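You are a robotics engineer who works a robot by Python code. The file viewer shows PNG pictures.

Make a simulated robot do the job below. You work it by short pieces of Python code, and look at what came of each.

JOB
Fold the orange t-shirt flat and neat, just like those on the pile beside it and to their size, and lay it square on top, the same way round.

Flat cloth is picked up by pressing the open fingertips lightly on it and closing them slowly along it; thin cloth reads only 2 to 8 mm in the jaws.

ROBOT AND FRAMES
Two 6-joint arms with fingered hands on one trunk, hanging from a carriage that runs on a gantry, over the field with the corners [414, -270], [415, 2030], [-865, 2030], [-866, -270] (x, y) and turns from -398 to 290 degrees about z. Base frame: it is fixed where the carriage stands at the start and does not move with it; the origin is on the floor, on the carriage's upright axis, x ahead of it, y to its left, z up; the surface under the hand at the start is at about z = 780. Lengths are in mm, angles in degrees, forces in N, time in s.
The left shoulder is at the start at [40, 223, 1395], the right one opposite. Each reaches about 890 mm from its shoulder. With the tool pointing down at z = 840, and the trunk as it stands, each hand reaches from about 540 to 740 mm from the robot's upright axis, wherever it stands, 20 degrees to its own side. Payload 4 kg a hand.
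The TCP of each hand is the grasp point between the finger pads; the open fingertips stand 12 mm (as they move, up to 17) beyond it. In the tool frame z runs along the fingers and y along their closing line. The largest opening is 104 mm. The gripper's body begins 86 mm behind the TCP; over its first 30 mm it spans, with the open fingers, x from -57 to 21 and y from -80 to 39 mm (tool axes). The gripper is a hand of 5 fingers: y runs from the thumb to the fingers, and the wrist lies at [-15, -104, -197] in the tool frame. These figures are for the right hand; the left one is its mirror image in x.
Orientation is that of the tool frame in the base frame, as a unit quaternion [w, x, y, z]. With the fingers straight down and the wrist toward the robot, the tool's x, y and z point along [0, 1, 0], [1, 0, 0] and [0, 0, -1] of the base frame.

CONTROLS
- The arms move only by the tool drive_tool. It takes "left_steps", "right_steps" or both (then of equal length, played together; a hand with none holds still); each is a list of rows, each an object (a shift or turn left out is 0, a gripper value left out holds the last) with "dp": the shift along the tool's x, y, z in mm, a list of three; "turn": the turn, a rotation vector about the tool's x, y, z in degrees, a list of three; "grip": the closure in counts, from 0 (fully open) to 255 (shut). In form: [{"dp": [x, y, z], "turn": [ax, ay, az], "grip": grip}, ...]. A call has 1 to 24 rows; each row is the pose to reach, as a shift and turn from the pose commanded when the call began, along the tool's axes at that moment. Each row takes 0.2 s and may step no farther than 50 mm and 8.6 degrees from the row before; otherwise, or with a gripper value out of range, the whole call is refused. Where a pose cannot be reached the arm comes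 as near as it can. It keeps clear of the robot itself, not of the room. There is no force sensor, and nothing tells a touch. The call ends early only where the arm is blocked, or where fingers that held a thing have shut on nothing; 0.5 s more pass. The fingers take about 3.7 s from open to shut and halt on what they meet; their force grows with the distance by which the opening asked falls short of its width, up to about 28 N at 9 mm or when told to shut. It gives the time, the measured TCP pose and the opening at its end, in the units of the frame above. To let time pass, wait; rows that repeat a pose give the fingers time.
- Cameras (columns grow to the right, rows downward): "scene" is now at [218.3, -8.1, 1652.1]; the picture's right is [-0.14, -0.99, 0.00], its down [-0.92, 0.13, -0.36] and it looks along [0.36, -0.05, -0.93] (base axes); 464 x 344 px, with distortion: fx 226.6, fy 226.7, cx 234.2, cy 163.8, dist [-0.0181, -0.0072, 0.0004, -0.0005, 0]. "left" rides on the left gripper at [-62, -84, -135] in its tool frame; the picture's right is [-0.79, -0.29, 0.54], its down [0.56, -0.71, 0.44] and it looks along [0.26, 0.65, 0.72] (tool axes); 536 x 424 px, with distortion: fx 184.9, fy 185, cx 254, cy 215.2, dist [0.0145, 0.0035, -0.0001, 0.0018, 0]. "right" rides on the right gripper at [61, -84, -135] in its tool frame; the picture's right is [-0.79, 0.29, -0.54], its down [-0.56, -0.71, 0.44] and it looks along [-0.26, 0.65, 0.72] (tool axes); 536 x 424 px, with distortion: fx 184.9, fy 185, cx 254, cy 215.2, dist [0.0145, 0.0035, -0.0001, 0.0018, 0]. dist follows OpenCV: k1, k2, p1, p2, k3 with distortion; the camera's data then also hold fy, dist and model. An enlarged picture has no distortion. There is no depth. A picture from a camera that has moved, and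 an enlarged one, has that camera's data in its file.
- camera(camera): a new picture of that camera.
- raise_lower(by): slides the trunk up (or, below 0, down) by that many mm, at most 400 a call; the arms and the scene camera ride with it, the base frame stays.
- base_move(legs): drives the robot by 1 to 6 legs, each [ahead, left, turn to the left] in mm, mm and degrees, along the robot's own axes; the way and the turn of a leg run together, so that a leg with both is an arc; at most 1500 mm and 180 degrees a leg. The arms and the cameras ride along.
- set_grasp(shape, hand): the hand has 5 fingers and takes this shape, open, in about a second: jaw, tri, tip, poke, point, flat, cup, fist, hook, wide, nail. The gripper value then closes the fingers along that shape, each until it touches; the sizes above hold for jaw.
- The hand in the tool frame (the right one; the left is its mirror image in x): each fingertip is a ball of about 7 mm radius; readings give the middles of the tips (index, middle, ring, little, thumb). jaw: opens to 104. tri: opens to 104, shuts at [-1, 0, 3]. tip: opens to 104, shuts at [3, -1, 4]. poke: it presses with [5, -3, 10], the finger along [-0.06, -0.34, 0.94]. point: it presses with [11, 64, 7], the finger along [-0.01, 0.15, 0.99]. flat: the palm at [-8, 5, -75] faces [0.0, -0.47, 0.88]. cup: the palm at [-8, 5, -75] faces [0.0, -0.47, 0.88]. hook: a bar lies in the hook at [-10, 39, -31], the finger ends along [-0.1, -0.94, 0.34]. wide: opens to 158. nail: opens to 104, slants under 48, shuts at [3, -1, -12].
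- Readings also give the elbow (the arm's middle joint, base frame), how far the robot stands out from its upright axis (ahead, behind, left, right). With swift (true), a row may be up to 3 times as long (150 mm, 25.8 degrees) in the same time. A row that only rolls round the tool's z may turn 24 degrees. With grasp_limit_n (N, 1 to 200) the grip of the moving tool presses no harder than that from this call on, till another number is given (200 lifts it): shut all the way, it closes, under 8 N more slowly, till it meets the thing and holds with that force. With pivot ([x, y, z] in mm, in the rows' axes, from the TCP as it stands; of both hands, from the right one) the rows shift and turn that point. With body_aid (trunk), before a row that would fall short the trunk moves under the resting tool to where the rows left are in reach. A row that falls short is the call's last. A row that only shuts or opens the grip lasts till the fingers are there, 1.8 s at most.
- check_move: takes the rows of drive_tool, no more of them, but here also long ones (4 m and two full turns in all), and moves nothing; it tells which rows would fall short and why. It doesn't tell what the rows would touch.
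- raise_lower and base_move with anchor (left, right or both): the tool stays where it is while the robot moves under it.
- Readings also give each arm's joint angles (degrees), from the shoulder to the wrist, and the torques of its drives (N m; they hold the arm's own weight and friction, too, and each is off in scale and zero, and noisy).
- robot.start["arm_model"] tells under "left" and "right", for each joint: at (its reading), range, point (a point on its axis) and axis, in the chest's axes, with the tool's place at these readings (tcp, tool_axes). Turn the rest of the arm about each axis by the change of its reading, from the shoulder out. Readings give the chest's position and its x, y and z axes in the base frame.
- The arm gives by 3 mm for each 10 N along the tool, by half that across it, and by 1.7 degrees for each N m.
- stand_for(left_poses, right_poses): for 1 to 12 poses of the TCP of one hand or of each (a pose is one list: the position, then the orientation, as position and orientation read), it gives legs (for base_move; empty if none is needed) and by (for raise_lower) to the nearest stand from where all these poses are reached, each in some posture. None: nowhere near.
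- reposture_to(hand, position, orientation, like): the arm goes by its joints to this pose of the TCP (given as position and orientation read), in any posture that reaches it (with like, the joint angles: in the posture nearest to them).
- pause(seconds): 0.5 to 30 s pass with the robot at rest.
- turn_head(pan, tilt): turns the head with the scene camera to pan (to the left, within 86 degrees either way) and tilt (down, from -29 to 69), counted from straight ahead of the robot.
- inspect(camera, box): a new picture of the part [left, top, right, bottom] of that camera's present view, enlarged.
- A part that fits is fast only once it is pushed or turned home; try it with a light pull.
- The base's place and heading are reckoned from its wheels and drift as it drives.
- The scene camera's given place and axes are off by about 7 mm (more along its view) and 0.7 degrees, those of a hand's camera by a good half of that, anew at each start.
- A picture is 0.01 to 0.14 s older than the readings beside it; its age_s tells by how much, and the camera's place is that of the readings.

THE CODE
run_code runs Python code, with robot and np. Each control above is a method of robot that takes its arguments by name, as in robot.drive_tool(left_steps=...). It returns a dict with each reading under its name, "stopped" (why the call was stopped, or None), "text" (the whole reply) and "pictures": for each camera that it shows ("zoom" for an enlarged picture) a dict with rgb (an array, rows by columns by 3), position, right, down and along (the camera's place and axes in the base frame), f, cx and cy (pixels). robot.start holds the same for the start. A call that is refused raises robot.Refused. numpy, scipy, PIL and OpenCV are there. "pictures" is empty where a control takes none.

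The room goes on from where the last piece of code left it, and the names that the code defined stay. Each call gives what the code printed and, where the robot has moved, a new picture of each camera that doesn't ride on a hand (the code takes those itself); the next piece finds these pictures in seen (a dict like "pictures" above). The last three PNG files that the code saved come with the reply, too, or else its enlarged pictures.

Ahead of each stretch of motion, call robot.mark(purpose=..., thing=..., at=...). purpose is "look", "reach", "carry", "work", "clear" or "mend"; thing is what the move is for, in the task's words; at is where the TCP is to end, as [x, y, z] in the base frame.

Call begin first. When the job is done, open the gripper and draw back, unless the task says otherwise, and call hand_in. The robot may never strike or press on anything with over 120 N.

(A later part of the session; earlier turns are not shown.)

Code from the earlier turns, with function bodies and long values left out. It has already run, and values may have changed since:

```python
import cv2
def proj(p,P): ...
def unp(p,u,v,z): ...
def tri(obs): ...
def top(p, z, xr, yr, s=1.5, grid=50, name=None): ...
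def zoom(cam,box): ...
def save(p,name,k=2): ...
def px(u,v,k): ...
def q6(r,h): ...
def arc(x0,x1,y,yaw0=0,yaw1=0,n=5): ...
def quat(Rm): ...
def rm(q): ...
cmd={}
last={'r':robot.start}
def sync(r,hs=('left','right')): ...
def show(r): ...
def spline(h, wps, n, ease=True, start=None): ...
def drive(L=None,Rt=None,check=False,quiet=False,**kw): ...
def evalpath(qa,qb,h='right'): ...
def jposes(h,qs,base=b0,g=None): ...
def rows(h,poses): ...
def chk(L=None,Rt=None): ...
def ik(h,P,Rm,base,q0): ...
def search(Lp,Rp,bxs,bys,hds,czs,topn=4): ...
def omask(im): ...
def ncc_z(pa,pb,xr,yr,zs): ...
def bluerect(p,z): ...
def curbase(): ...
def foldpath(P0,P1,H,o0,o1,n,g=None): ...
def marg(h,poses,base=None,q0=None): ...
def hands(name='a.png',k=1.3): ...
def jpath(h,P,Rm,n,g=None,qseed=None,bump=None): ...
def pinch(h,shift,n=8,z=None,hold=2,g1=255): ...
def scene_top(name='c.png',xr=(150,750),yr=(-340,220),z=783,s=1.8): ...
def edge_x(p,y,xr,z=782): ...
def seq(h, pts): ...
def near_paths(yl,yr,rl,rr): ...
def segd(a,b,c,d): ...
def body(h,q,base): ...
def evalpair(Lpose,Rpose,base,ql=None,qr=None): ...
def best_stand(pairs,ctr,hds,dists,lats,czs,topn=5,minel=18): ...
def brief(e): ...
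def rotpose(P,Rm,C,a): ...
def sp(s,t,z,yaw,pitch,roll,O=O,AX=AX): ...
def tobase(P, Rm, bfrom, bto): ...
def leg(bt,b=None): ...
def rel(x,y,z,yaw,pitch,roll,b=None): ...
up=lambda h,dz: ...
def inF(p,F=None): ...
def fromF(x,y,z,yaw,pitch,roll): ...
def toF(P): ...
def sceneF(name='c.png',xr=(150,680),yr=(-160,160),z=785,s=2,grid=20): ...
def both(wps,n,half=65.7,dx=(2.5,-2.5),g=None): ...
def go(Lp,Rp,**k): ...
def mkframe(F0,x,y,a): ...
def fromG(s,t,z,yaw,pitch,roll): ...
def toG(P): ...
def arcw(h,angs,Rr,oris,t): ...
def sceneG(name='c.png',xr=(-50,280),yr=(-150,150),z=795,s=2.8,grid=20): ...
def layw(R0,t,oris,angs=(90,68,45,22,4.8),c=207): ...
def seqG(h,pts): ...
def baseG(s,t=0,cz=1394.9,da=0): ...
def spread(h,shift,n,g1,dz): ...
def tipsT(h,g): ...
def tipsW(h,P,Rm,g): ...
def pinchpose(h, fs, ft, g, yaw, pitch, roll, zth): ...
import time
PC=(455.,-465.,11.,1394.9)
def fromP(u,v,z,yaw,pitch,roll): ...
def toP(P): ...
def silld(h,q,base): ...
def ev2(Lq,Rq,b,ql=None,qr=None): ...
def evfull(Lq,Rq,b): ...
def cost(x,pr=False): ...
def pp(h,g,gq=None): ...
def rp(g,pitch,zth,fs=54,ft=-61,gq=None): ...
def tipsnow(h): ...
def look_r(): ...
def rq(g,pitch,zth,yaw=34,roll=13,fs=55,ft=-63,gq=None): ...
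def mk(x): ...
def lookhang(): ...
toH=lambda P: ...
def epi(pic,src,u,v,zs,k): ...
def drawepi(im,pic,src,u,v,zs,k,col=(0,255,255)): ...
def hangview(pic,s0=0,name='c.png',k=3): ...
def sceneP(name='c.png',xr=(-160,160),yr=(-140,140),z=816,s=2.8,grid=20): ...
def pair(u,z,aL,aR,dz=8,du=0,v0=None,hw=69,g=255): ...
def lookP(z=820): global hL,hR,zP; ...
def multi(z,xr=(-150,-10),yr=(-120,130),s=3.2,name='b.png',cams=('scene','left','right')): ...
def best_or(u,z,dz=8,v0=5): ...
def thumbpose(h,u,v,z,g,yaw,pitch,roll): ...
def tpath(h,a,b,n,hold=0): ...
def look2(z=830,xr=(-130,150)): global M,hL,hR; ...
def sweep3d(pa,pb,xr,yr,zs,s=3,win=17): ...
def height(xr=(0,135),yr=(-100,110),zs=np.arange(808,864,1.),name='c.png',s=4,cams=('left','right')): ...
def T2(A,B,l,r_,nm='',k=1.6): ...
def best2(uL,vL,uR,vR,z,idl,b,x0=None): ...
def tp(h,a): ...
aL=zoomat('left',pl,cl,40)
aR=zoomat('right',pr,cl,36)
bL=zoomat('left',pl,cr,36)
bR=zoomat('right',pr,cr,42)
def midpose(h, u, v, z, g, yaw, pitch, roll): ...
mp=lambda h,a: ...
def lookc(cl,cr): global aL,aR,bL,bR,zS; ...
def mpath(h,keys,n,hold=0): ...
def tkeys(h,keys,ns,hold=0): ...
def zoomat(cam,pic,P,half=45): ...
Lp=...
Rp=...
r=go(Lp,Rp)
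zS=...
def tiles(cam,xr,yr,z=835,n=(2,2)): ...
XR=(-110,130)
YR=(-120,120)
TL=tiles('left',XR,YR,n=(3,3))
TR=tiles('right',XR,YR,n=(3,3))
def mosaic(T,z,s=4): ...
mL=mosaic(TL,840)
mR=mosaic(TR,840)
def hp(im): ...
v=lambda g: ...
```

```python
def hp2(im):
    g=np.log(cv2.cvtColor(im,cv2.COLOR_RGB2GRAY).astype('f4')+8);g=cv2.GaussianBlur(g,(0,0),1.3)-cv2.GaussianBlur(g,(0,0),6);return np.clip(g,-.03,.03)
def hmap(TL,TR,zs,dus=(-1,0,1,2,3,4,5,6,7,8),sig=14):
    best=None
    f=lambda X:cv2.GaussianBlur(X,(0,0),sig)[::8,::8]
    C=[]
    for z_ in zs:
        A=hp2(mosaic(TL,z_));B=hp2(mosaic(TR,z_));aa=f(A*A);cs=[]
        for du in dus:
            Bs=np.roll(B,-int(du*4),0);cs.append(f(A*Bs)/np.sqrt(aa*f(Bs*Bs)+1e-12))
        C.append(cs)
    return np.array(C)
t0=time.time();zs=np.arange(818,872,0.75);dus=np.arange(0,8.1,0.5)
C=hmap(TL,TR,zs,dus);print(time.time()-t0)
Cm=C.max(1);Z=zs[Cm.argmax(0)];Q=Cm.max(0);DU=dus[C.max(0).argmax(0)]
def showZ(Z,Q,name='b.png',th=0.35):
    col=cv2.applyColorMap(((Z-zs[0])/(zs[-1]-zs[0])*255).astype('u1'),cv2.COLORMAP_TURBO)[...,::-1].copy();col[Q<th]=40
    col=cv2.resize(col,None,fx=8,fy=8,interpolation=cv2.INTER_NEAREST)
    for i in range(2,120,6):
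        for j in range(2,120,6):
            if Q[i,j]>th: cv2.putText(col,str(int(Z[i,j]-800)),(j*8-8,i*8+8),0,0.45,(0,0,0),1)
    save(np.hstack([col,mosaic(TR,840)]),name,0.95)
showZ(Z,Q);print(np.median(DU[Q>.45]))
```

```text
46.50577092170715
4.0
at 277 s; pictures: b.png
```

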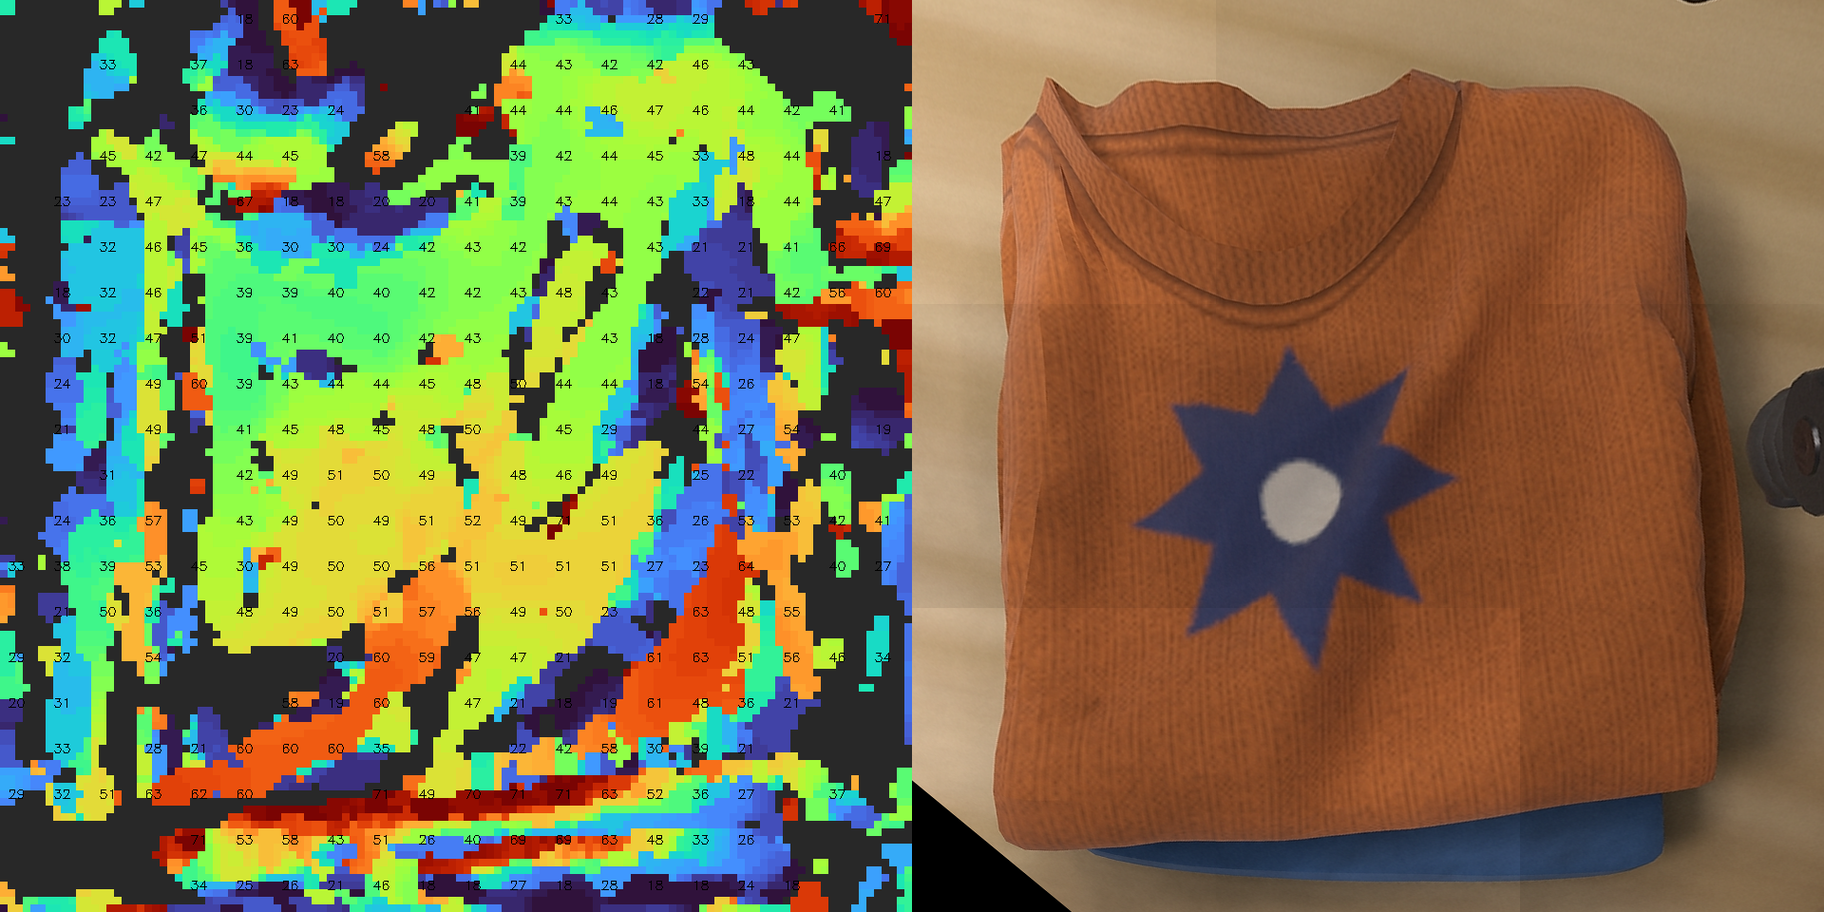

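```python
def patchz(xr,yr,zs,cams=('left','right'),lo_=2,hi_=12,s=3):
    ps={}
    for cam in cams:
        p=inF(robot.camera(camera=cam)['pictures'][cam],PC);W,Hh=p['rgb'].shape[1],p['rgb'].shape[0]
        uv,_=proj(p,[[x,y,z_] for x in(xr[0]-8,xr[1]+8) for y in(yr[0]-8,yr[1]+8) for z_ in(zs[0],zs[-1])])
        lo=np.clip(uv.min(0),0,[W-20,Hh-20]);hi=np.clip(uv.max(0),20,[W,Hh]);ps[cam]=inF(zoom(cam,[int(lo[0]),int(lo[1]),int(hi[0]),int(hi[1])]),PC)
    def g(im):
        x=np.log(cv2.cvtColor(im,cv2.COLOR_RGB2GRAY).astype('f4')+8);return cv2.GaussianBlur(x,(0,0),lo_)-cv2.GaussianBlur(x,(0,0),hi_)
    res=[]
    for z_ in zs:
        A=g(top(ps[cams[0]],z_,xr,yr,s,grid=0));B=g(top(ps[cams[1]],z_,(xr[0]-4,xr[1]-4),yr,s,grid=0))
        res.append((A*B).sum()/np.sqrt((A*A).sum()*(B*B).sum()))
    k=int(np.argmax(res));return zs[k],round(float(res[k]),2),ps
print('table',patchz((-165,-135),(-60,40),np.arange(765,800,1.))[:2],patchz((140,190),(-60,-10),np.arange(765,800,1.))[:2])
print('disc',patchz((-14,14),(2,30),np.arange(830,865,1.))[:2],patchz((-14,14),(2,30),np.arange(830,865,1.),cams=('left','scene'))[:2])
pl=robot.camera(camera='left')['pictures']['left'];ps_=robot.camera(camera='scene')['pictures']['scene'];pr=robot.camera(camera='right')['pictures']['right']
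a=zoomat('left',pl,fromP(-70,92,830,0,0,0)[0],30);s_=zoomat('scene',ps_,fromP(-75,80,825,0,0,0)[0],16);b_=zoomat('right',pr,fromP(-30,-92,830,0,0,0)[0],45)
save(np.hstack([a['rgb'],b_['rgb']]),'a.png',1.6);save(s_,'c.png',2)
```

```text
table (np.float64(782.0), -0.05) (np.float64(777.0), 0.06)
disc (np.float64(850.0), 0.9) (np.float64(844.0), 0.33)
at 277 s; pictures: a.png, c.png
```

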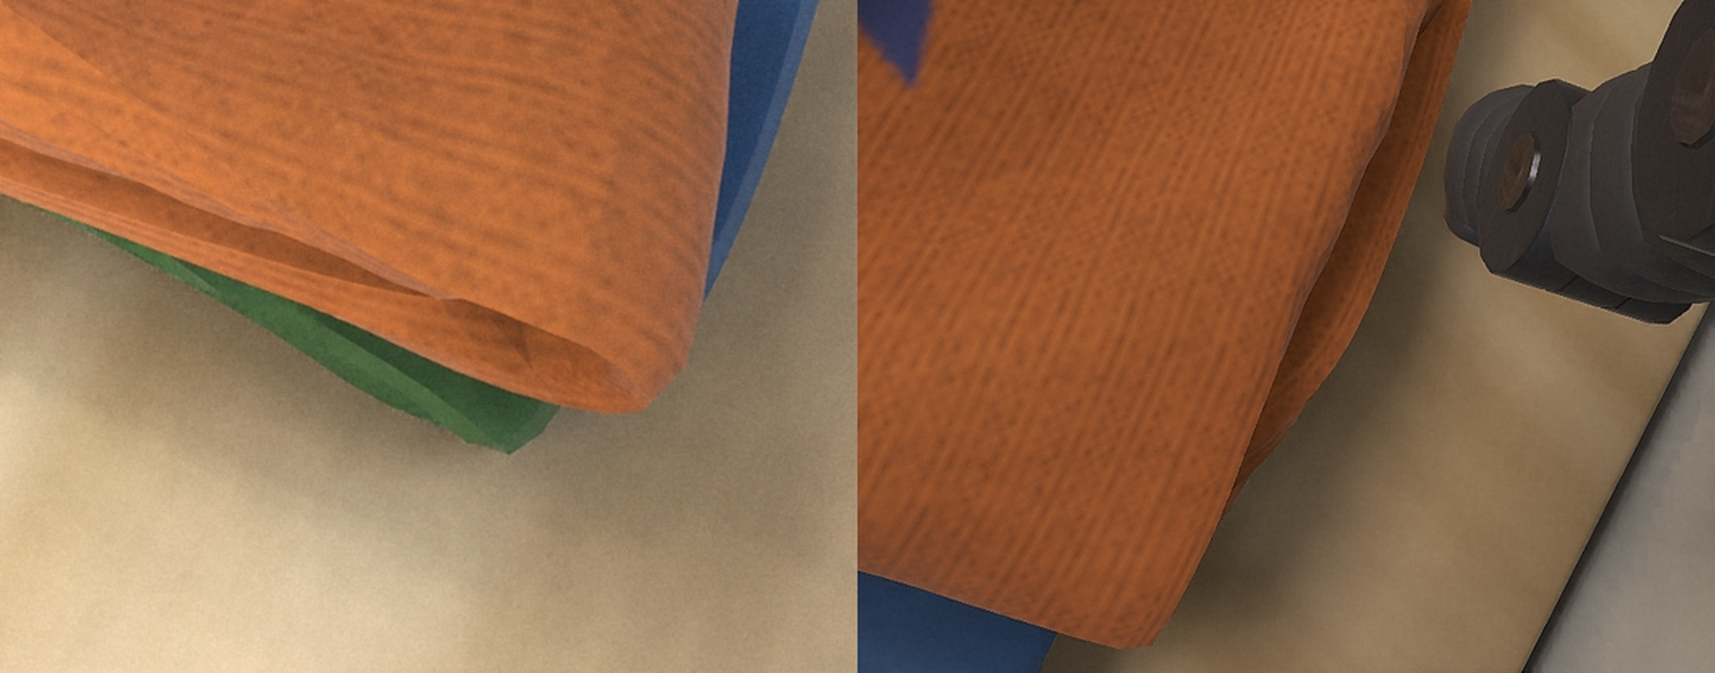

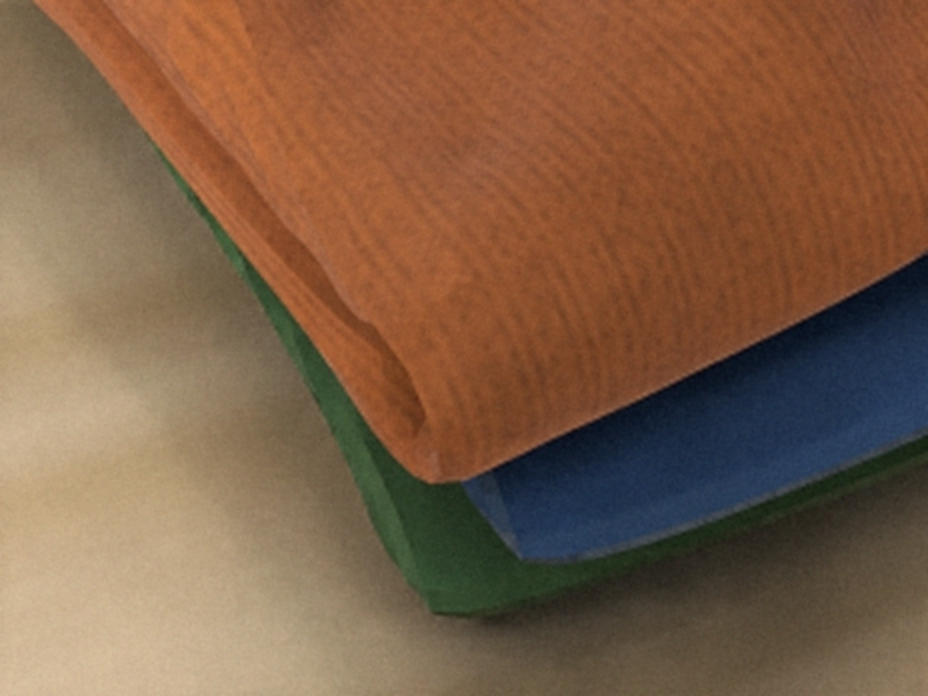

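```python
for nm,l,s2 in(('inner apex',(628,385),(422,422)),('top kink',(447,298),(372,324)),('outer low',(645,410),(440,483)),('bottom edge',(470,378),(345,395)),('green corner',(510,453),(432,613)),('green bevel',(468,440),(385,555))):
    X,e=tri([(a,*px(*l,1.6)),(s_,*px(*s2,2))]);print(nm,toP(X).round(),round(e[0],1))
print([toP(unp(s_,*px(522,557,2),z_)).round() for z_ in(800,808,816)])
b=curbase()
for dx,cz in((0,1141),(-60,1141),(-110,1141),(-110,1220)):
    bb=(b[0]+dx,b[1],b[2],cz);print(bb)
    best2(-60,52,-52,-42,836,(-25,15,-10,0,15,0),bb,(-45,10,-25,0,10,0))
```

```text
inner apex [-89.  91. 840.] 1.6
top kink [-70.  89. 837.] 1.1
outer low [-92.  91. 830.] 2.1
bottom edge [-74.  96. 832.] 1.7
green corner [-83.  92. 785.] 1.8
green bevel [-78.  95. 795.] 2.0
[array([-91.,  82., 800.]), array([-95.,  84., 808.]), array([-100.,   86.,  816.])]
(-223.9, -269.5, -11.87626440375961, 1141)
(-60, -52, 836) [-53.   6. -36.  -2.   5.   7.] 34.0 {'el': 0.0, 'er': 0.0, 'ml': 2.4, 'mr': 6.8, 'gap': 39.4, 'wall': 39.9, 'sill': 29.9, 'ql': [39.0, -17.0, 77.0, 29.0, -83.0, -3.0], 'qr': [40.0, -13.0, 80.0, 5.0, -81.0, -12.0]}
(-283.9, -269.5, -11.87626440375961, 1141)
(-60, -52, 836) [-38.   3. -26.  -7.   9.   1.] 13.4 {'el': 0.0, 'er': 0.0, 'ml': 2.5, 'mr': 7.6, 'gap': 39.7, 'wall': 65.1, 'sill': 29.9, 'ql': [46.0, -20.0, 66.0, 11.0, -73.0, 5.0], 'qr': [47.0, -15.0, 65.0, -3.0, -67.0, -9.0]}
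(-333.9, -269.5, -11.87626440375961, 1141)
(-60, -52, 836) [-36.  13. -19.   0.   6.   1.] 5.7 {'el': 0.0, 'er': 0.0, 'ml': 2.5, 'mr': 10.9, 'gap': 40.0, 'wall': 52.4, 'sill': 32.7, 'ql': [47.0, -20.0, 58.0, 2.0, -57.0, 5.0], 'qr': [64.0, -12.0, 33.0, 6.0, -56.0, -16.0]}
(-333.9, -269.5, -11.87626440375961, 1220)
(-60, -52, 836) [-33.  16. -26.  -4.   9.  -0.] 7.7 {'el': 0.0, 'er': 0.0, 'ml': 2.5, 'mr': 10.5, 'gap': 40.2, 'wall': 63.6, 'sill': 29.8, 'ql': [42.0, -18.0, 52.0, 9.0, -41.0, 5.0], 'qr': [62.0, -12.0, 20.0, 2.0, -38.0, -11.0]}
at 277 s; pictures: none, as the robot has not moved
```

```python
b=curbase();bb=(b[0]-105,b[1]+2,b[2],b[3])
def presspose(h,u,v,zlow,g,yaw,pitch,roll):
    P,Rm,_=midpose(h,u,v,830,g,yaw,pitch,roll);W=tipsW(h,P,Rm,g);P=P+[0,0,zlow-W[[0,1,2,4],2].min()];return (P,Rm,g)
prp=lambda h,a:presspose(h,*a)
p1L=np.array([-60,60,831,205,-34,8,-20.]);p1R=np.array([-48,-56,831,205,2,4,3.])
p2L=p1L+[-11,-2,0,0,0,0,0];p2R=p1R+[-21,0,0,0,0,0,0]
for l,r_ in((p1L,p1R),(p2L,p2R)):
    e=evfull(prp('left',l)[:2],prp('right',r_)[:2],bb);print({k:np.round(v,1 if np.ndim(v)==0 else 0).tolist() for k,v in e.items()})
for h,a_ in(('left',p1L),('right',p1R)): print([toP(w_).round(0).tolist() for w_ in tipsW(h,*prp(h,a_))])
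e=ev2(tobase(*cmd['left'],b,bb),tobase(*cmd['right'],b,bb),bb,q6(last['r'],'left'),q6(last['r'],'right'));print(brief(e))
# right-edge tuck poses
for yaw,pitch,roll in((-90,-10,0),(-70,-10,0),(-70,0,0),(-55,0,0),(-55,-10,-5)):
    Pq=mp('right',[-15,-90,835,150,yaw,pitch,roll]);e=evfull(fromP(-60,170,960,-40,0,-20),Pq[:2],bb)
    print(yaw,pitch,[toP(w_).round(0).tolist() for w_ in tipsW('right',*Pq)],{k:np.round(v,1 if np.ndim(v)==0 else 0).tolist() for k,v in e.items() if k in('er','mr','gap','wall','sill','qr')})
```

```text
{'el': 0.0, 'er': 0.4, 'ml': 3.1, 'mr': 10.9, 'gap': 62.1, 'wall': 30.8, 'sill': 37.4, 'ql': [49.0, -20.0, 58.0, 2.0, -63.0, 7.0], 'qr': [75.0, -10.0, 13.0, 14.0, -50.0, -21.0]}
{'el': 0.0, 'er': 0.0, 'ml': 1.6, 'mr': 13.4, 'gap': 60.3, 'wall': 26.6, 'sill': 17.2, 'ql': [47.0, -21.0, 61.0, 1.0, -64.0, 7.0], 'qr': [62.0, -10.0, 40.0, 10.0, -64.0, -18.0]}
[[-49.0, 45.0, 839.0], [-40.0, 58.0, 833.0], [-30.0, 72.0, 831.0], [-18.0, 92.0, 836.0], [-75.0, 69.0, 833.0]]
[[-30.0, -48.0, 833.0], [-30.0, -65.0, 832.0], [-29.0, -82.0, 835.0], [-28.0, -102.0, 846.0], [-66.0, -56.0, 831.0]]
{'ml': 8.4, 'mr': 10.9, 'ql': array([  56.,  -15.,   77.,   14., -100.,    3.]), 'qr': array([ 66., -12.,  56.,   5., -87., -16.]), 'gap': 118, 'wall': 44, 'shelf': 230, 'sill': 57}
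-90 -10 [[-6.0, -119.0, 829.0], [-24.0, -118.0, 829.0], [-43.0, -120.0, 834.0], [-63.0, -122.0, 846.0], [-15.0, -61.0, 841.0]] {'er': 109.1, 'mr': 8.3, 'gap': 97.6, 'wall': 29.2, 'sill': 63.5, 'qr': [72.0, -15.0, 17.0, -29.0, -84.0, 86.0]}
-70 -10 [[3.0, -114.0, 829.0], [-14.0, -120.0, 829.0], [-31.0, -127.0, 834.0], [-50.0, -137.0, 846.0], [-24.0, -63.0, 841.0]] {'er': 93.9, 'mr': 0.0, 'gap': 103.9, 'wall': 31.7, 'sill': 73.4, 'qr': [79.0, -14.0, 2.0, -26.0, -68.0, 70.0]}
-70 0 [[3.0, -114.0, 834.0], [-14.0, -120.0, 834.0], [-31.0, -127.0, 839.0], [-50.0, -135.0, 852.0], [-25.0, -63.0, 836.0]] {'er': 72.9, 'mr': 6.8, 'gap': 78.2, 'wall': 34.8, 'sill': 84.5, 'qr': [69.0, -16.0, 17.0, -38.0, -69.0, 71.0]}
-55 0 [[9.0, -109.0, 834.0], [-6.0, -119.0, 834.0], [-21.0, -130.0, 839.0], [-38.0, -142.0, 852.0], [-31.0, -66.0, 836.0]] {'er': 60.3, 'mr': 0.0, 'gap': 89.0, 'wall': 39.8, 'sill': 81.2, 'qr': [77.0, -15.0, 2.0, -34.0, -56.0, 60.0]}
-55 -10 [[8.0, -109.0, 828.0], [-7.0, -119.0, 830.0], [-21.0, -130.0, 836.0], [-35.0, -144.0, 850.0], [-31.0, -66.0, 841.0]] {'er': 93.1, 'mr': 8.9, 'gap': 104.3, 'wall': 33.1, 'sill': 72.5, 'qr': [72.0, -14.0, 17.0, -26.0, -73.0, 50.0]}
at 277 s; pictures: none, as the robot has not moved
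```

```python
bb=(b[0]-85,b[1]+2,b[2],b[3])
p1L=np.array([-58,62,831,205,-38,5,-22.]);p1R=np.array([-50,-56,831,205,-5,6,0.])
p2L=p1L+[-11,-2,0,0,-1,-1,-1];p2R=p1R+[-20,0,0,0,0,0,0]
for l,r_ in((p1L,p1R),(p2L,p2R)):
    e=evfull(prp('left',l)[:2],prp('right',r_)[:2],bb);print({k:np.round(v,1 if np.ndim(v)==0 else 0).tolist() for k,v in e.items()})
for h,a_ in(('left',p1L),('right',p1R)): print([toP(w_).round(0).tolist() for w_ in tipsW(h,*prp(h,a_))])
for v_ in(-116,-90):
    Pq=mp('right',[-32,v_,827,185,-10,8,-13]);e=evfull(fromP(-40,130,950,-42,0,-20),Pq[:2],bb)
    print([w_.round(0).tolist() for w_ in tipsW('right',*Pq)],{k:np.round(v,1 if np.ndim(v)==0 else 0).tolist() for k,v in e.items() if k in('er','mr','gap','wall','sill','qr')})
pr=robot.camera(camera='right')['pictures']['right'];pl=robot.camera(camera='left')['pictures']['left']
i1=top(pr,780.7,(250,650),(-720,-500),2,grid=20);i2=top(pl,780.7,(250,650),(-720,-500),2,grid=20);save(np.hstack([i1,i2]),'b.png',1)
```

```text
{'el': 0.0, 'er': 0.0, 'ml': 4.2, 'mr': 10.4, 'gap': 53.0, 'wall': 53.3, 'sill': 33.5, 'ql': [49.0, -19.0, 61.0, 8.0, -69.0, 3.0], 'qr': [56.0, -13.0, 48.0, -0.0, -62.0, -10.0]}
{'el': 0.0, 'er': 0.0, 'ml': 3.9, 'mr': 10.4, 'gap': 56.1, 'wall': 49.5, 'sill': 15.6, 'ql': [48.0, -19.0, 63.0, 9.0, -71.0, 3.0], 'qr': [52.0, -13.0, 57.0, -0.0, -67.0, -11.0]}
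[[-48.0, 46.0, 840.0], [-39.0, 58.0, 834.0], [-28.0, 72.0, 831.0], [-14.0, 90.0, 835.0], [-73.0, 72.0, 835.0]]
[[-32.0, -50.0, 833.0], [-33.0, -67.0, 834.0], [-34.0, -84.0, 838.0], [-37.0, -103.0, 850.0], [-68.0, -54.0, 831.0]]
[[467.0, -576.0, 827.0], [468.0, -593.0, 831.0], [468.0, -609.0, 840.0], [467.0, -626.0, 856.0], [424.0, -585.0, 825.0]] {'er': 0.0, 'mr': 11.5, 'gap': 101.8, 'wall': 30.9, 'sill': 49.2, 'qr': [63.0, -12.0, 29.0, -15.0, -47.0, -4.0]}
[[462.0, -551.0, 827.0], [463.0, -567.0, 831.0], [463.0, -584.0, 840.0], [462.0, -601.0, 856.0], [419.0, -560.0, 825.0]] {'er': 0.0, 'mr': 9.0, 'gap': 83.8, 'wall': 56.4, 'sill': 58.7, 'qr': [60.0, -14.0, 34.0, -18.0, -50.0, -3.0]}
at 277 s; pictures: b.png
```

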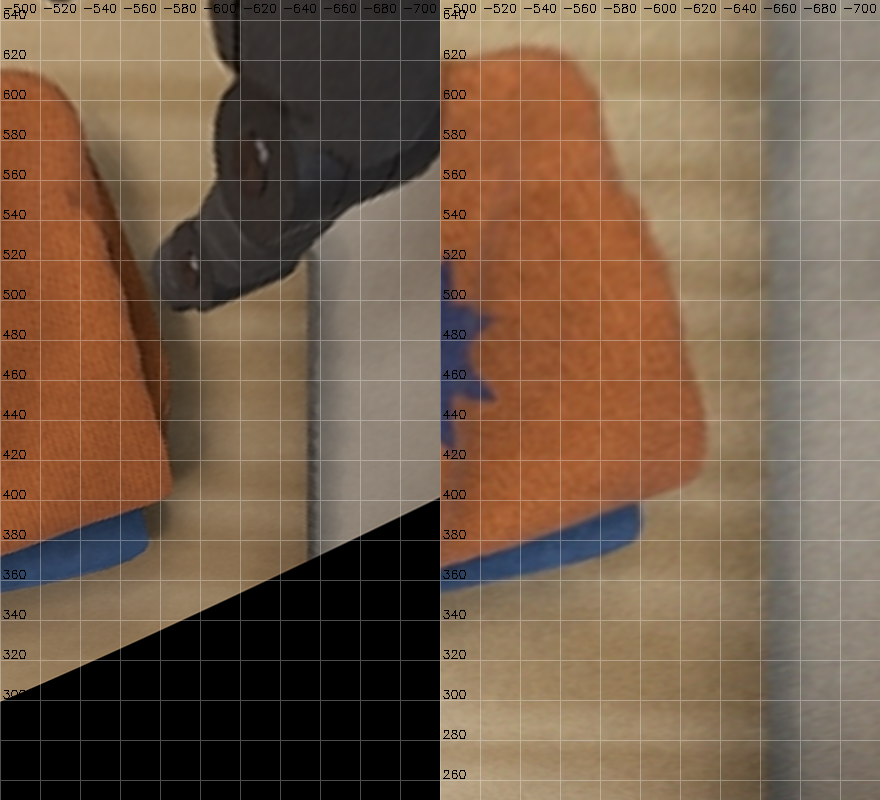

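```python
p1L=np.array([-58,62,832,205,-38,6,-21.]);p1R=np.array([-50,-56,832,205,-8,4,-1.])
robot.mark(purpose='reach',thing='orange t-shirt',at=[float(v) for v in prp('left',p1L)[0]])
r=robot.base_move(legs=[leg((b[0]-82,-267.5,b[2],b[3]))]);sync(r);show(r)
Lp=spline('left',[prp('left',p1L+[0,2,45,-10,0,0,0]),prp('left',p1L)],10);Rp=spline('right',[prp('right',p1R+[0,0,45,-10,0,0,0]),prp('right',p1R)],10)
ev=[ev2(a_[:2],b_[:2],curbase(),q6(last['r'],'left'),q6(last['r'],'right')) for a_,b_ in zip(Lp,Rp)];print([(e['wall'],e['sill'],e['gap']) for e in ev])
if min(min(e['wall'],e['sill']) for e in ev)>12:
    r=go(Lp,Rp)
    if r:
        M=multi(830,xr=(-130,150),yr=(-120,130),s=2.4,name='d.png')
        for h in cmd: print(h,[toP(w_).round(0).tolist() for w_ in tipsnow(h)])
        hL=zoom('left',[170,130,430,390]);hR=zoom('right',[80,130,340,390]);save(np.hstack([hL['rgb'],hR['rgb']]),'a.png',1.4)
```

```text
t 278.8 stopped None base [-302.5, -267.2, -11.9] chest [-304.1, -267.2, 1140.8]
left [358.3, -348.0, 963.9] dev [0. 0. 0.] gap 58.3 q [55.7, -14.5, 0.0, 76.9, 13.7, -99.8, 3.0] 
   tq [22.94, -3.17, -3.2, 6.32, -0.2, 0.6, 0.19] tips [[-9.1, 35.7, 4.1], [9.8, 36.6, 4.5], [29.5, 37.6, -0.2], [51.5, 37.3, -11.0], [-1.0, -37.3, 2.8]]
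right [392.2, -525.1, 964.3] dev [0. 0. 0.] gap 57.9 q [65.7, -12.1, 0.0, 56.7, 5.5, -87.1, -15.8] 
   tq [23.17, -0.93, -0.16, 7.43, -0.57, 0.77, 0.01] tips [[9.4, 36.1, 3.3], [-9.6, 35.7, 4.2], [-29.5, 36.4, 0.1], [-51.0, 36.9, -12.3], [0.2, -37.3, 3.3]]
[(44, 57, 113), (46, 58, 103), (48, 60, 90), (52, 62, 75), (56, 63, 61), (60, 66, 50), (63, 57, 44), (63, 50, 43), (63, 46, 43), (63, 44, 43)]
2.8 9.1
t 281.2 stopped None base [-302.8, -267.2, -11.9] chest [-304.4, -267.2, 1140.9]
left [386.0, -414.6, 839.5] dev [-0.5  0.1 -0.6] gap 18.7 q [46.8, -19.7, 0.0, 63.7, 6.5, -69.4, 2.6] 
   tq [21.43, -4.98, -2.94, 6.96, -0.42, 0.61, 0.16] tips [[-5.9, 11.7, 2.5], [9.8, 15.7, 3.6], [27.3, 13.3, 0.4], [46.2, 14.4, -12.6], [-0.7, -5.3, -1.0]]
right [416.1, -528.5, 836.4] dev [-0.6  0.1  0. ] gap 21.8 q [56.4, -13.7, 0.0, 47.5, -4.8, -63.7, -6.1] 
   tq [22.1, -2.29, -0.38, 7.98, -0.94, 0.87, 0.05] tips [[6.8, 12.9, 2.1], [-10.0, 16.0, 2.2], [-27.5, 12.5, -0.2], [-46.3, 14.1, -12.1], [1.8, -9.7, -0.4]]
{'scene': array([-510.,  247., 1399.]), 'left': array([-142.,  113.,  979.]), 'right': array([-133.,   22.,  965.])}
left [[-52.0, 51.0, 840.0], [-40.0, 59.0, 834.0], [-32.0, 75.0, 831.0], [-18.0, 93.0, 836.0], [-63.0, 66.0, 840.0]]
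right [[-36.0, -50.0, 835.0], [-36.0, -67.0, 835.0], [-42.0, -84.0, 838.0], [-44.0, -102.0, 850.0], [-60.0, -52.0, 836.0]]
at 282 s; pictures: scene, d.png, a.png
```

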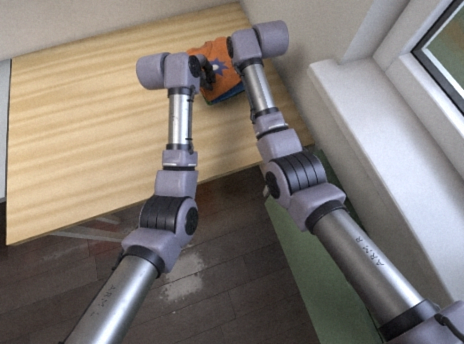

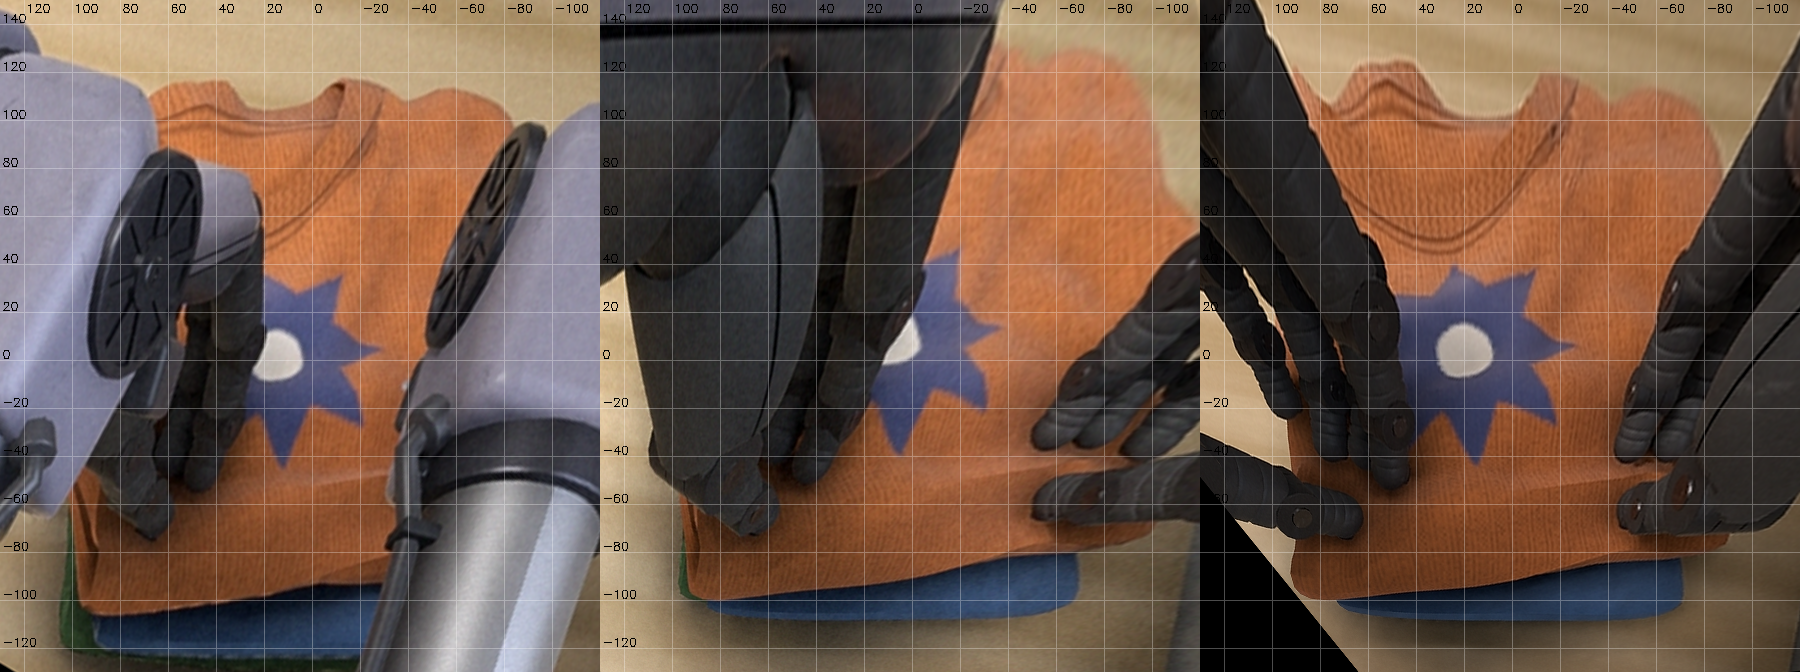

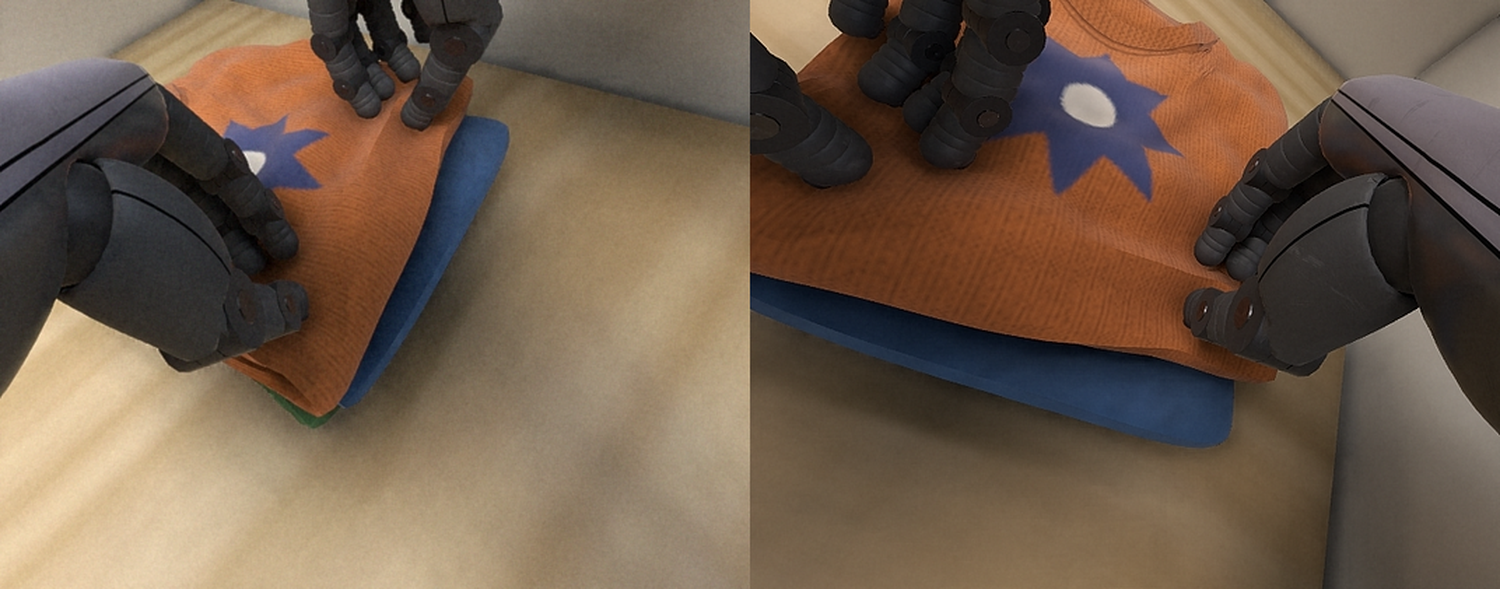

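```python
p1L=p1L+[0,0,-5,0,0,0,0];p1R=p1R+[0,0,-6,0,0,0,0]
Lp=spline('left',[prp('left',p1L)],2);Rp=spline('right',[prp('right',p1R)],2)
robot.mark(purpose='work',thing='orange t-shirt',at=[float(v) for v in Lp[-1][0]])
r=go(Lp,Rp)
for h in cmd: print(h,[toP(w_).round(0).tolist() for w_ in tipsnow(h)])
```

```text
2.9 9.4
t 282.7 stopped None base [-302.8, -267.2, -11.9] chest [-304.5, -267.2, 1140.9]
left [385.5, -414.4, 835.1] dev [-1.   0.3  0. ] gap 15.4 q [46.5, -19.6, 0.0, 63.5, 6.5, -68.9, 2.4] 
   tq [21.27, -5.48, -3.12, 7.2, -0.57, 0.47, 0.17] tips [[-7.7, 14.6, 4.2], [9.5, 14.7, 2.8], [26.9, 10.4, 0.6], [45.2, 10.4, -12.6], [-1.2, -12.6, 2.3]]
right [416.3, -529.0, 830.8] dev [-0.4 -0.4  0.4] gap 13.0 q [56.2, -13.6, 0.0, 46.8, -4.7, -62.8, -6.1] 
   tq [21.16, -1.29, -0.19, 7.93, -0.89, 0.83, -0.02] tips [[5.7, 12.4, 3.8], [-10.4, 14.0, 4.2], [-27.5, 7.8, 0.0], [-45.1, 9.4, -12.0], [1.3, -12.7, 3.2]]
left [[-52.0, 47.0, 835.0], [-42.0, 60.0, 830.0], [-35.0, 76.0, 826.0], [-22.0, 94.0, 831.0], [-70.0, 69.0, 832.0]]
right [[-37.0, -52.0, 828.0], [-38.0, -68.0, 828.0], [-46.0, -84.0, 832.0], [-48.0, -101.0, 844.0], [-62.0, -53.0, 827.0]]
at 283 s; pictures: scene
```

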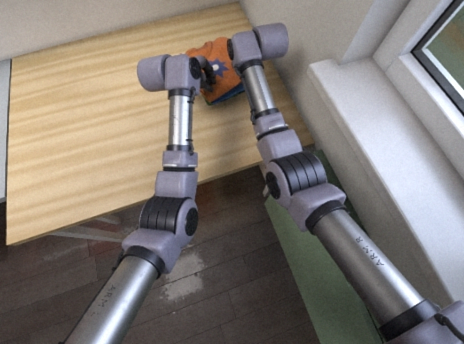

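```python
p2L=p1L+[-6,-2,-1.5,0,-1,0,-1];p2R=p1R+[-19,-1,-1,0,0,0,-1]
Lp=spline('left',[prp('left',p2L)],6);Rp=spline('right',[prp('right',p2R)],6)
print(brief(ev2(Lp[-1][:2],Rp[-1][:2],curbase(),q6(last['r'],'left'),q6(last['r'],'right'))))
robot.mark(purpose='work',thing='orange t-shirt',at=[float(v) for v in Rp[-1][0]])
r=go(Lp,Rp)
if r:
    M=multi(830,xr=(-130,150),yr=(-120,130),s=2.4,name='d.png')
    for h in cmd: print(h,[toP(w_).round(0).tolist() for w_ in tipsnow(h)])
    hL=zoom('left',[170,130,430,390]);hR=zoom('right',[80,130,340,390]);save(np.hstack([hL['rgb'],hR['rgb']]),'a.png',1.4)
```

```text
{'ml': 2.7, 'mr': 9.1, 'ql': array([ 46., -20.,  64.,   8., -69.,   2.]), 'qr': array([ 52., -14.,  55.,  -6., -67.,  -8.]), 'gap': 44, 'wall': 62, 'shelf': 322, 'sill': 29}
2.7 9.1
t 284.9 stopped None base [-302.8, -267.2, -11.9] chest [-304.3, -267.1, 1140.8]
left [380.8, -417.2, 834.1] dev [-0.3  0.5  0.1] gap 15.6 q [45.8, -19.7, 0.0, 64.5, 7.9, -69.3, 1.6] 
   tq [21.01, -6.36, -3.03, 6.95, -0.36, 0.5, 0.2] tips [[-7.7, 14.6, 4.2], [9.5, 14.7, 2.8], [27.0, 8.9, 1.3], [45.2, 10.4, -12.6], [-1.2, -12.6, 2.3]]
right [397.5, -532.7, 829.4] dev [-0.8  0.5  0. ] gap 13.2 q [51.7, -14.0, 0.0, 55.3, -6.1, -67.0, -7.5] 
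   tq [21.3, -2.39, -0.22, 7.72, -0.87, 0.68, 0.03] tips [[8.4, 12.2, 4.4], [-9.7, 15.5, 4.0], [-27.5, 7.8, 0.0], [-45.1, 9.4, -12.0], [-0.1, -14.5, 3.2]]
{'scene': array([-510.,  247., 1399.]), 'left': array([-146.,  115.,  973.]), 'right': array([-152.,   23.,  957.])}
left [[-57.0, 45.0, 835.0], [-47.0, 58.0, 829.0], [-41.0, 75.0, 824.0], [-27.0, 92.0, 830.0], [-75.0, 67.0, 831.0]]
right [[-56.0, -49.0, 825.0], [-55.0, -67.0, 827.0], [-66.0, -84.0, 831.0], [-67.0, -101.0, 844.0], [-84.0, -54.0, 825.0]]
at 288 s; pictures: scene, d.png, a.png
```

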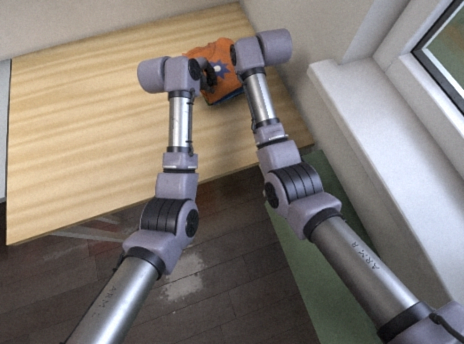

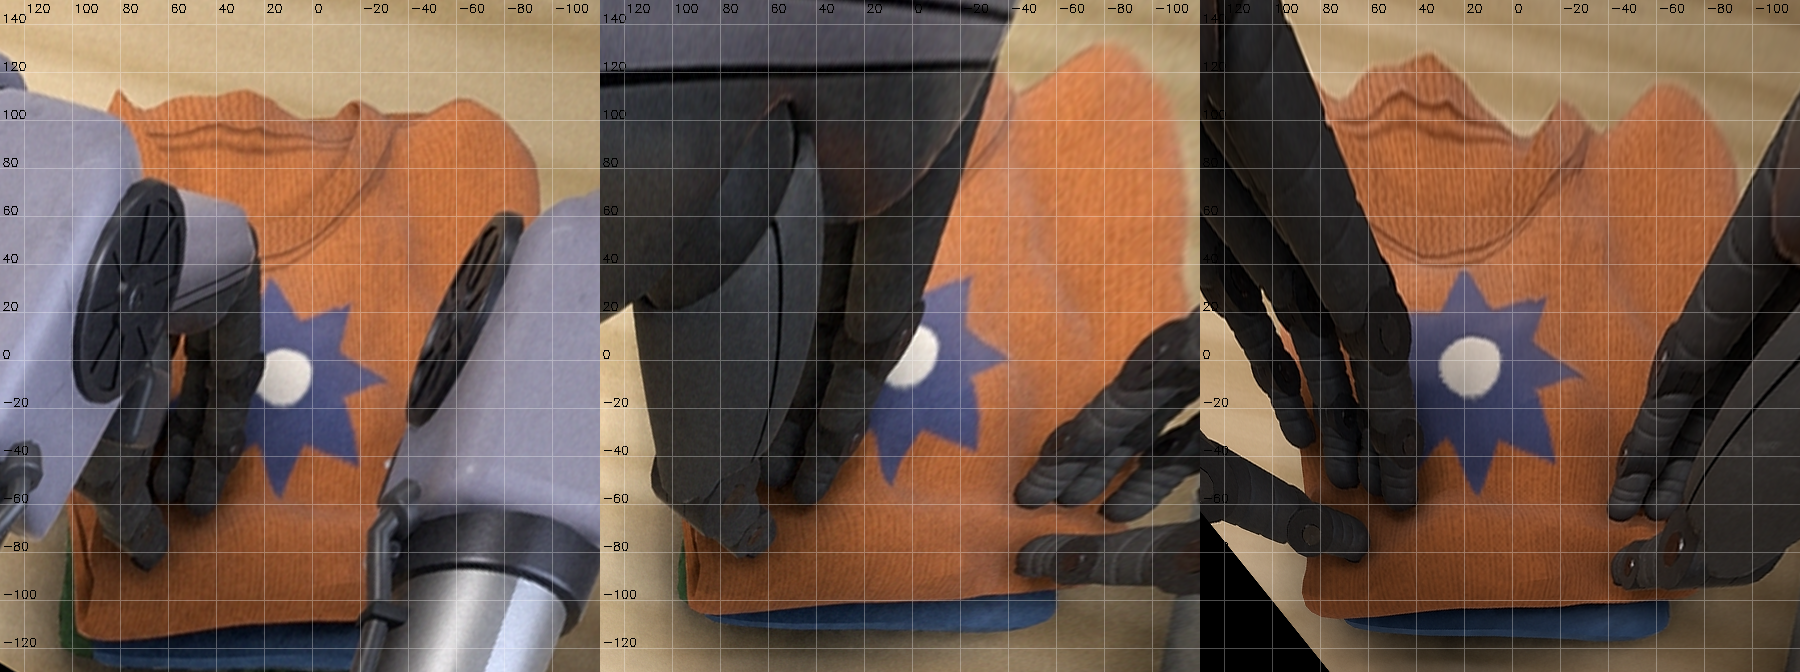

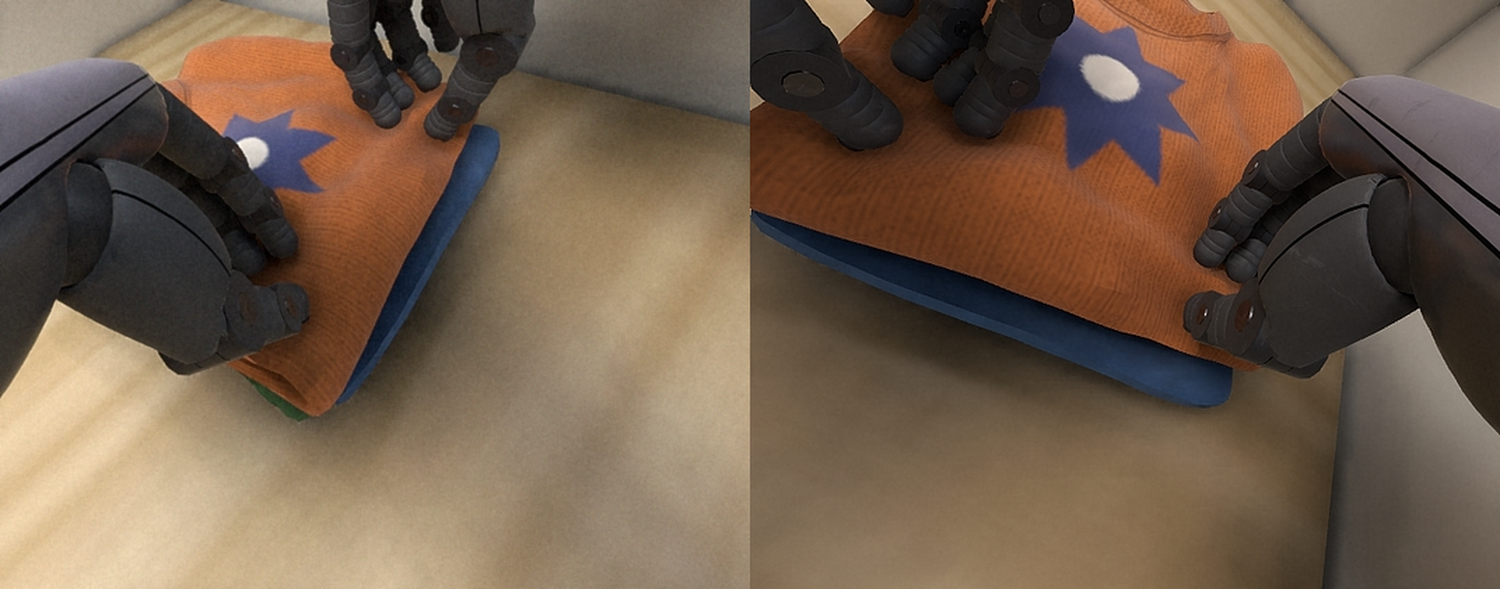

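```python
Lp=spline('left',[prp('left',p2L+[0,0,32,-15,0,0,0]),fromP(-62,120,965,-44,0,-22)+(130,)],10)
Rp=spline('right',[prp('right',p2R+[0,0,34,-15,0,0,0]),mp('right',[-40,-92,925,185,-8,6,-8])],10)
ev=[ev2(a_[:2],b_[:2],curbase(),q6(last['r'],'left'),q6(last['r'],'right')) for a_,b_ in zip(Lp,Rp)];print([(e['wall'],e['sill'],e['gap']) for e in ev])
robot.mark(purpose='clear',thing='orange t-shirt',at=[float(v) for v in Lp[-1][0]])
r=go(Lp,Rp)
def lookall(z=835):
    global M,hL,hR,zS
    M=multi(z,xr=(-140,140),yr=(-120,130),s=2.4,name='d.png')
    hL=zoom('left',[150,110,430,380]);hR=zoom('right',[60,110,340,380]);save(np.hstack([hL['rgb'],hR['rgb']]),'a.png',1.6)
    ps_=robot.camera(camera='scene')['pictures']['scene'];zS=zoomat('scene',ps_,fromP(0,0,830,0,0,0)[0],42);save(zS,'c.png',2.2)
if r: lookall()
```

```text
[(62, 29, 43), (62, 32, 42), (62, 36, 42), (64, 44, 41), (65, 53, 45), (64, 62, 55), (61, 67, 69), (56, 64, 83), (52, 63, 96), (50, 61, 103)]
2.7 8.5
t 290.6 stopped None base [-302.8, -267.2, -11.9] chest [-304.5, -267.2, 1140.8]
left [370.4, -359.3, 964.9] dev [-0.8 -0.3 -0.1] gap 48.6 q [57.3, -13.5, 0.0, 73.0, 17.7, -96.1, 2.8] 
   tq [23.74, -2.91, -3.2, 6.56, -0.21, 0.52, 0.15] tips [[-8.6, 31.6, 4.5], [10.6, 32.0, 3.4], [29.1, 32.3, 0.7], [49.8, 32.7, -12.0], [-0.1, -32.8, 2.2]]
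right [432.4, -561.7, 928.7] dev [-0.8 -0.  -0.1] gap 29.7 q [64.8, -12.7, 0.0, 46.7, -8.0, -68.6, -8.4] 
   tq [22.9, -1.74, -0.25, 8.55, -0.98, 0.92, 0.02] tips [[6.9, 21.6, 3.9], [-9.8, 21.1, 4.1], [-28.3, 21.3, 0.1], [-48.3, 22.4, -12.3], [-0.8, -22.2, 2.7]]
{'scene': array([-510.,  247., 1399.]), 'left': array([-127.,  174., 1113.]), 'right': array([-126.,    0., 1045.])}
at 291 s; pictures: scene, d.png, a.png, c.png
```

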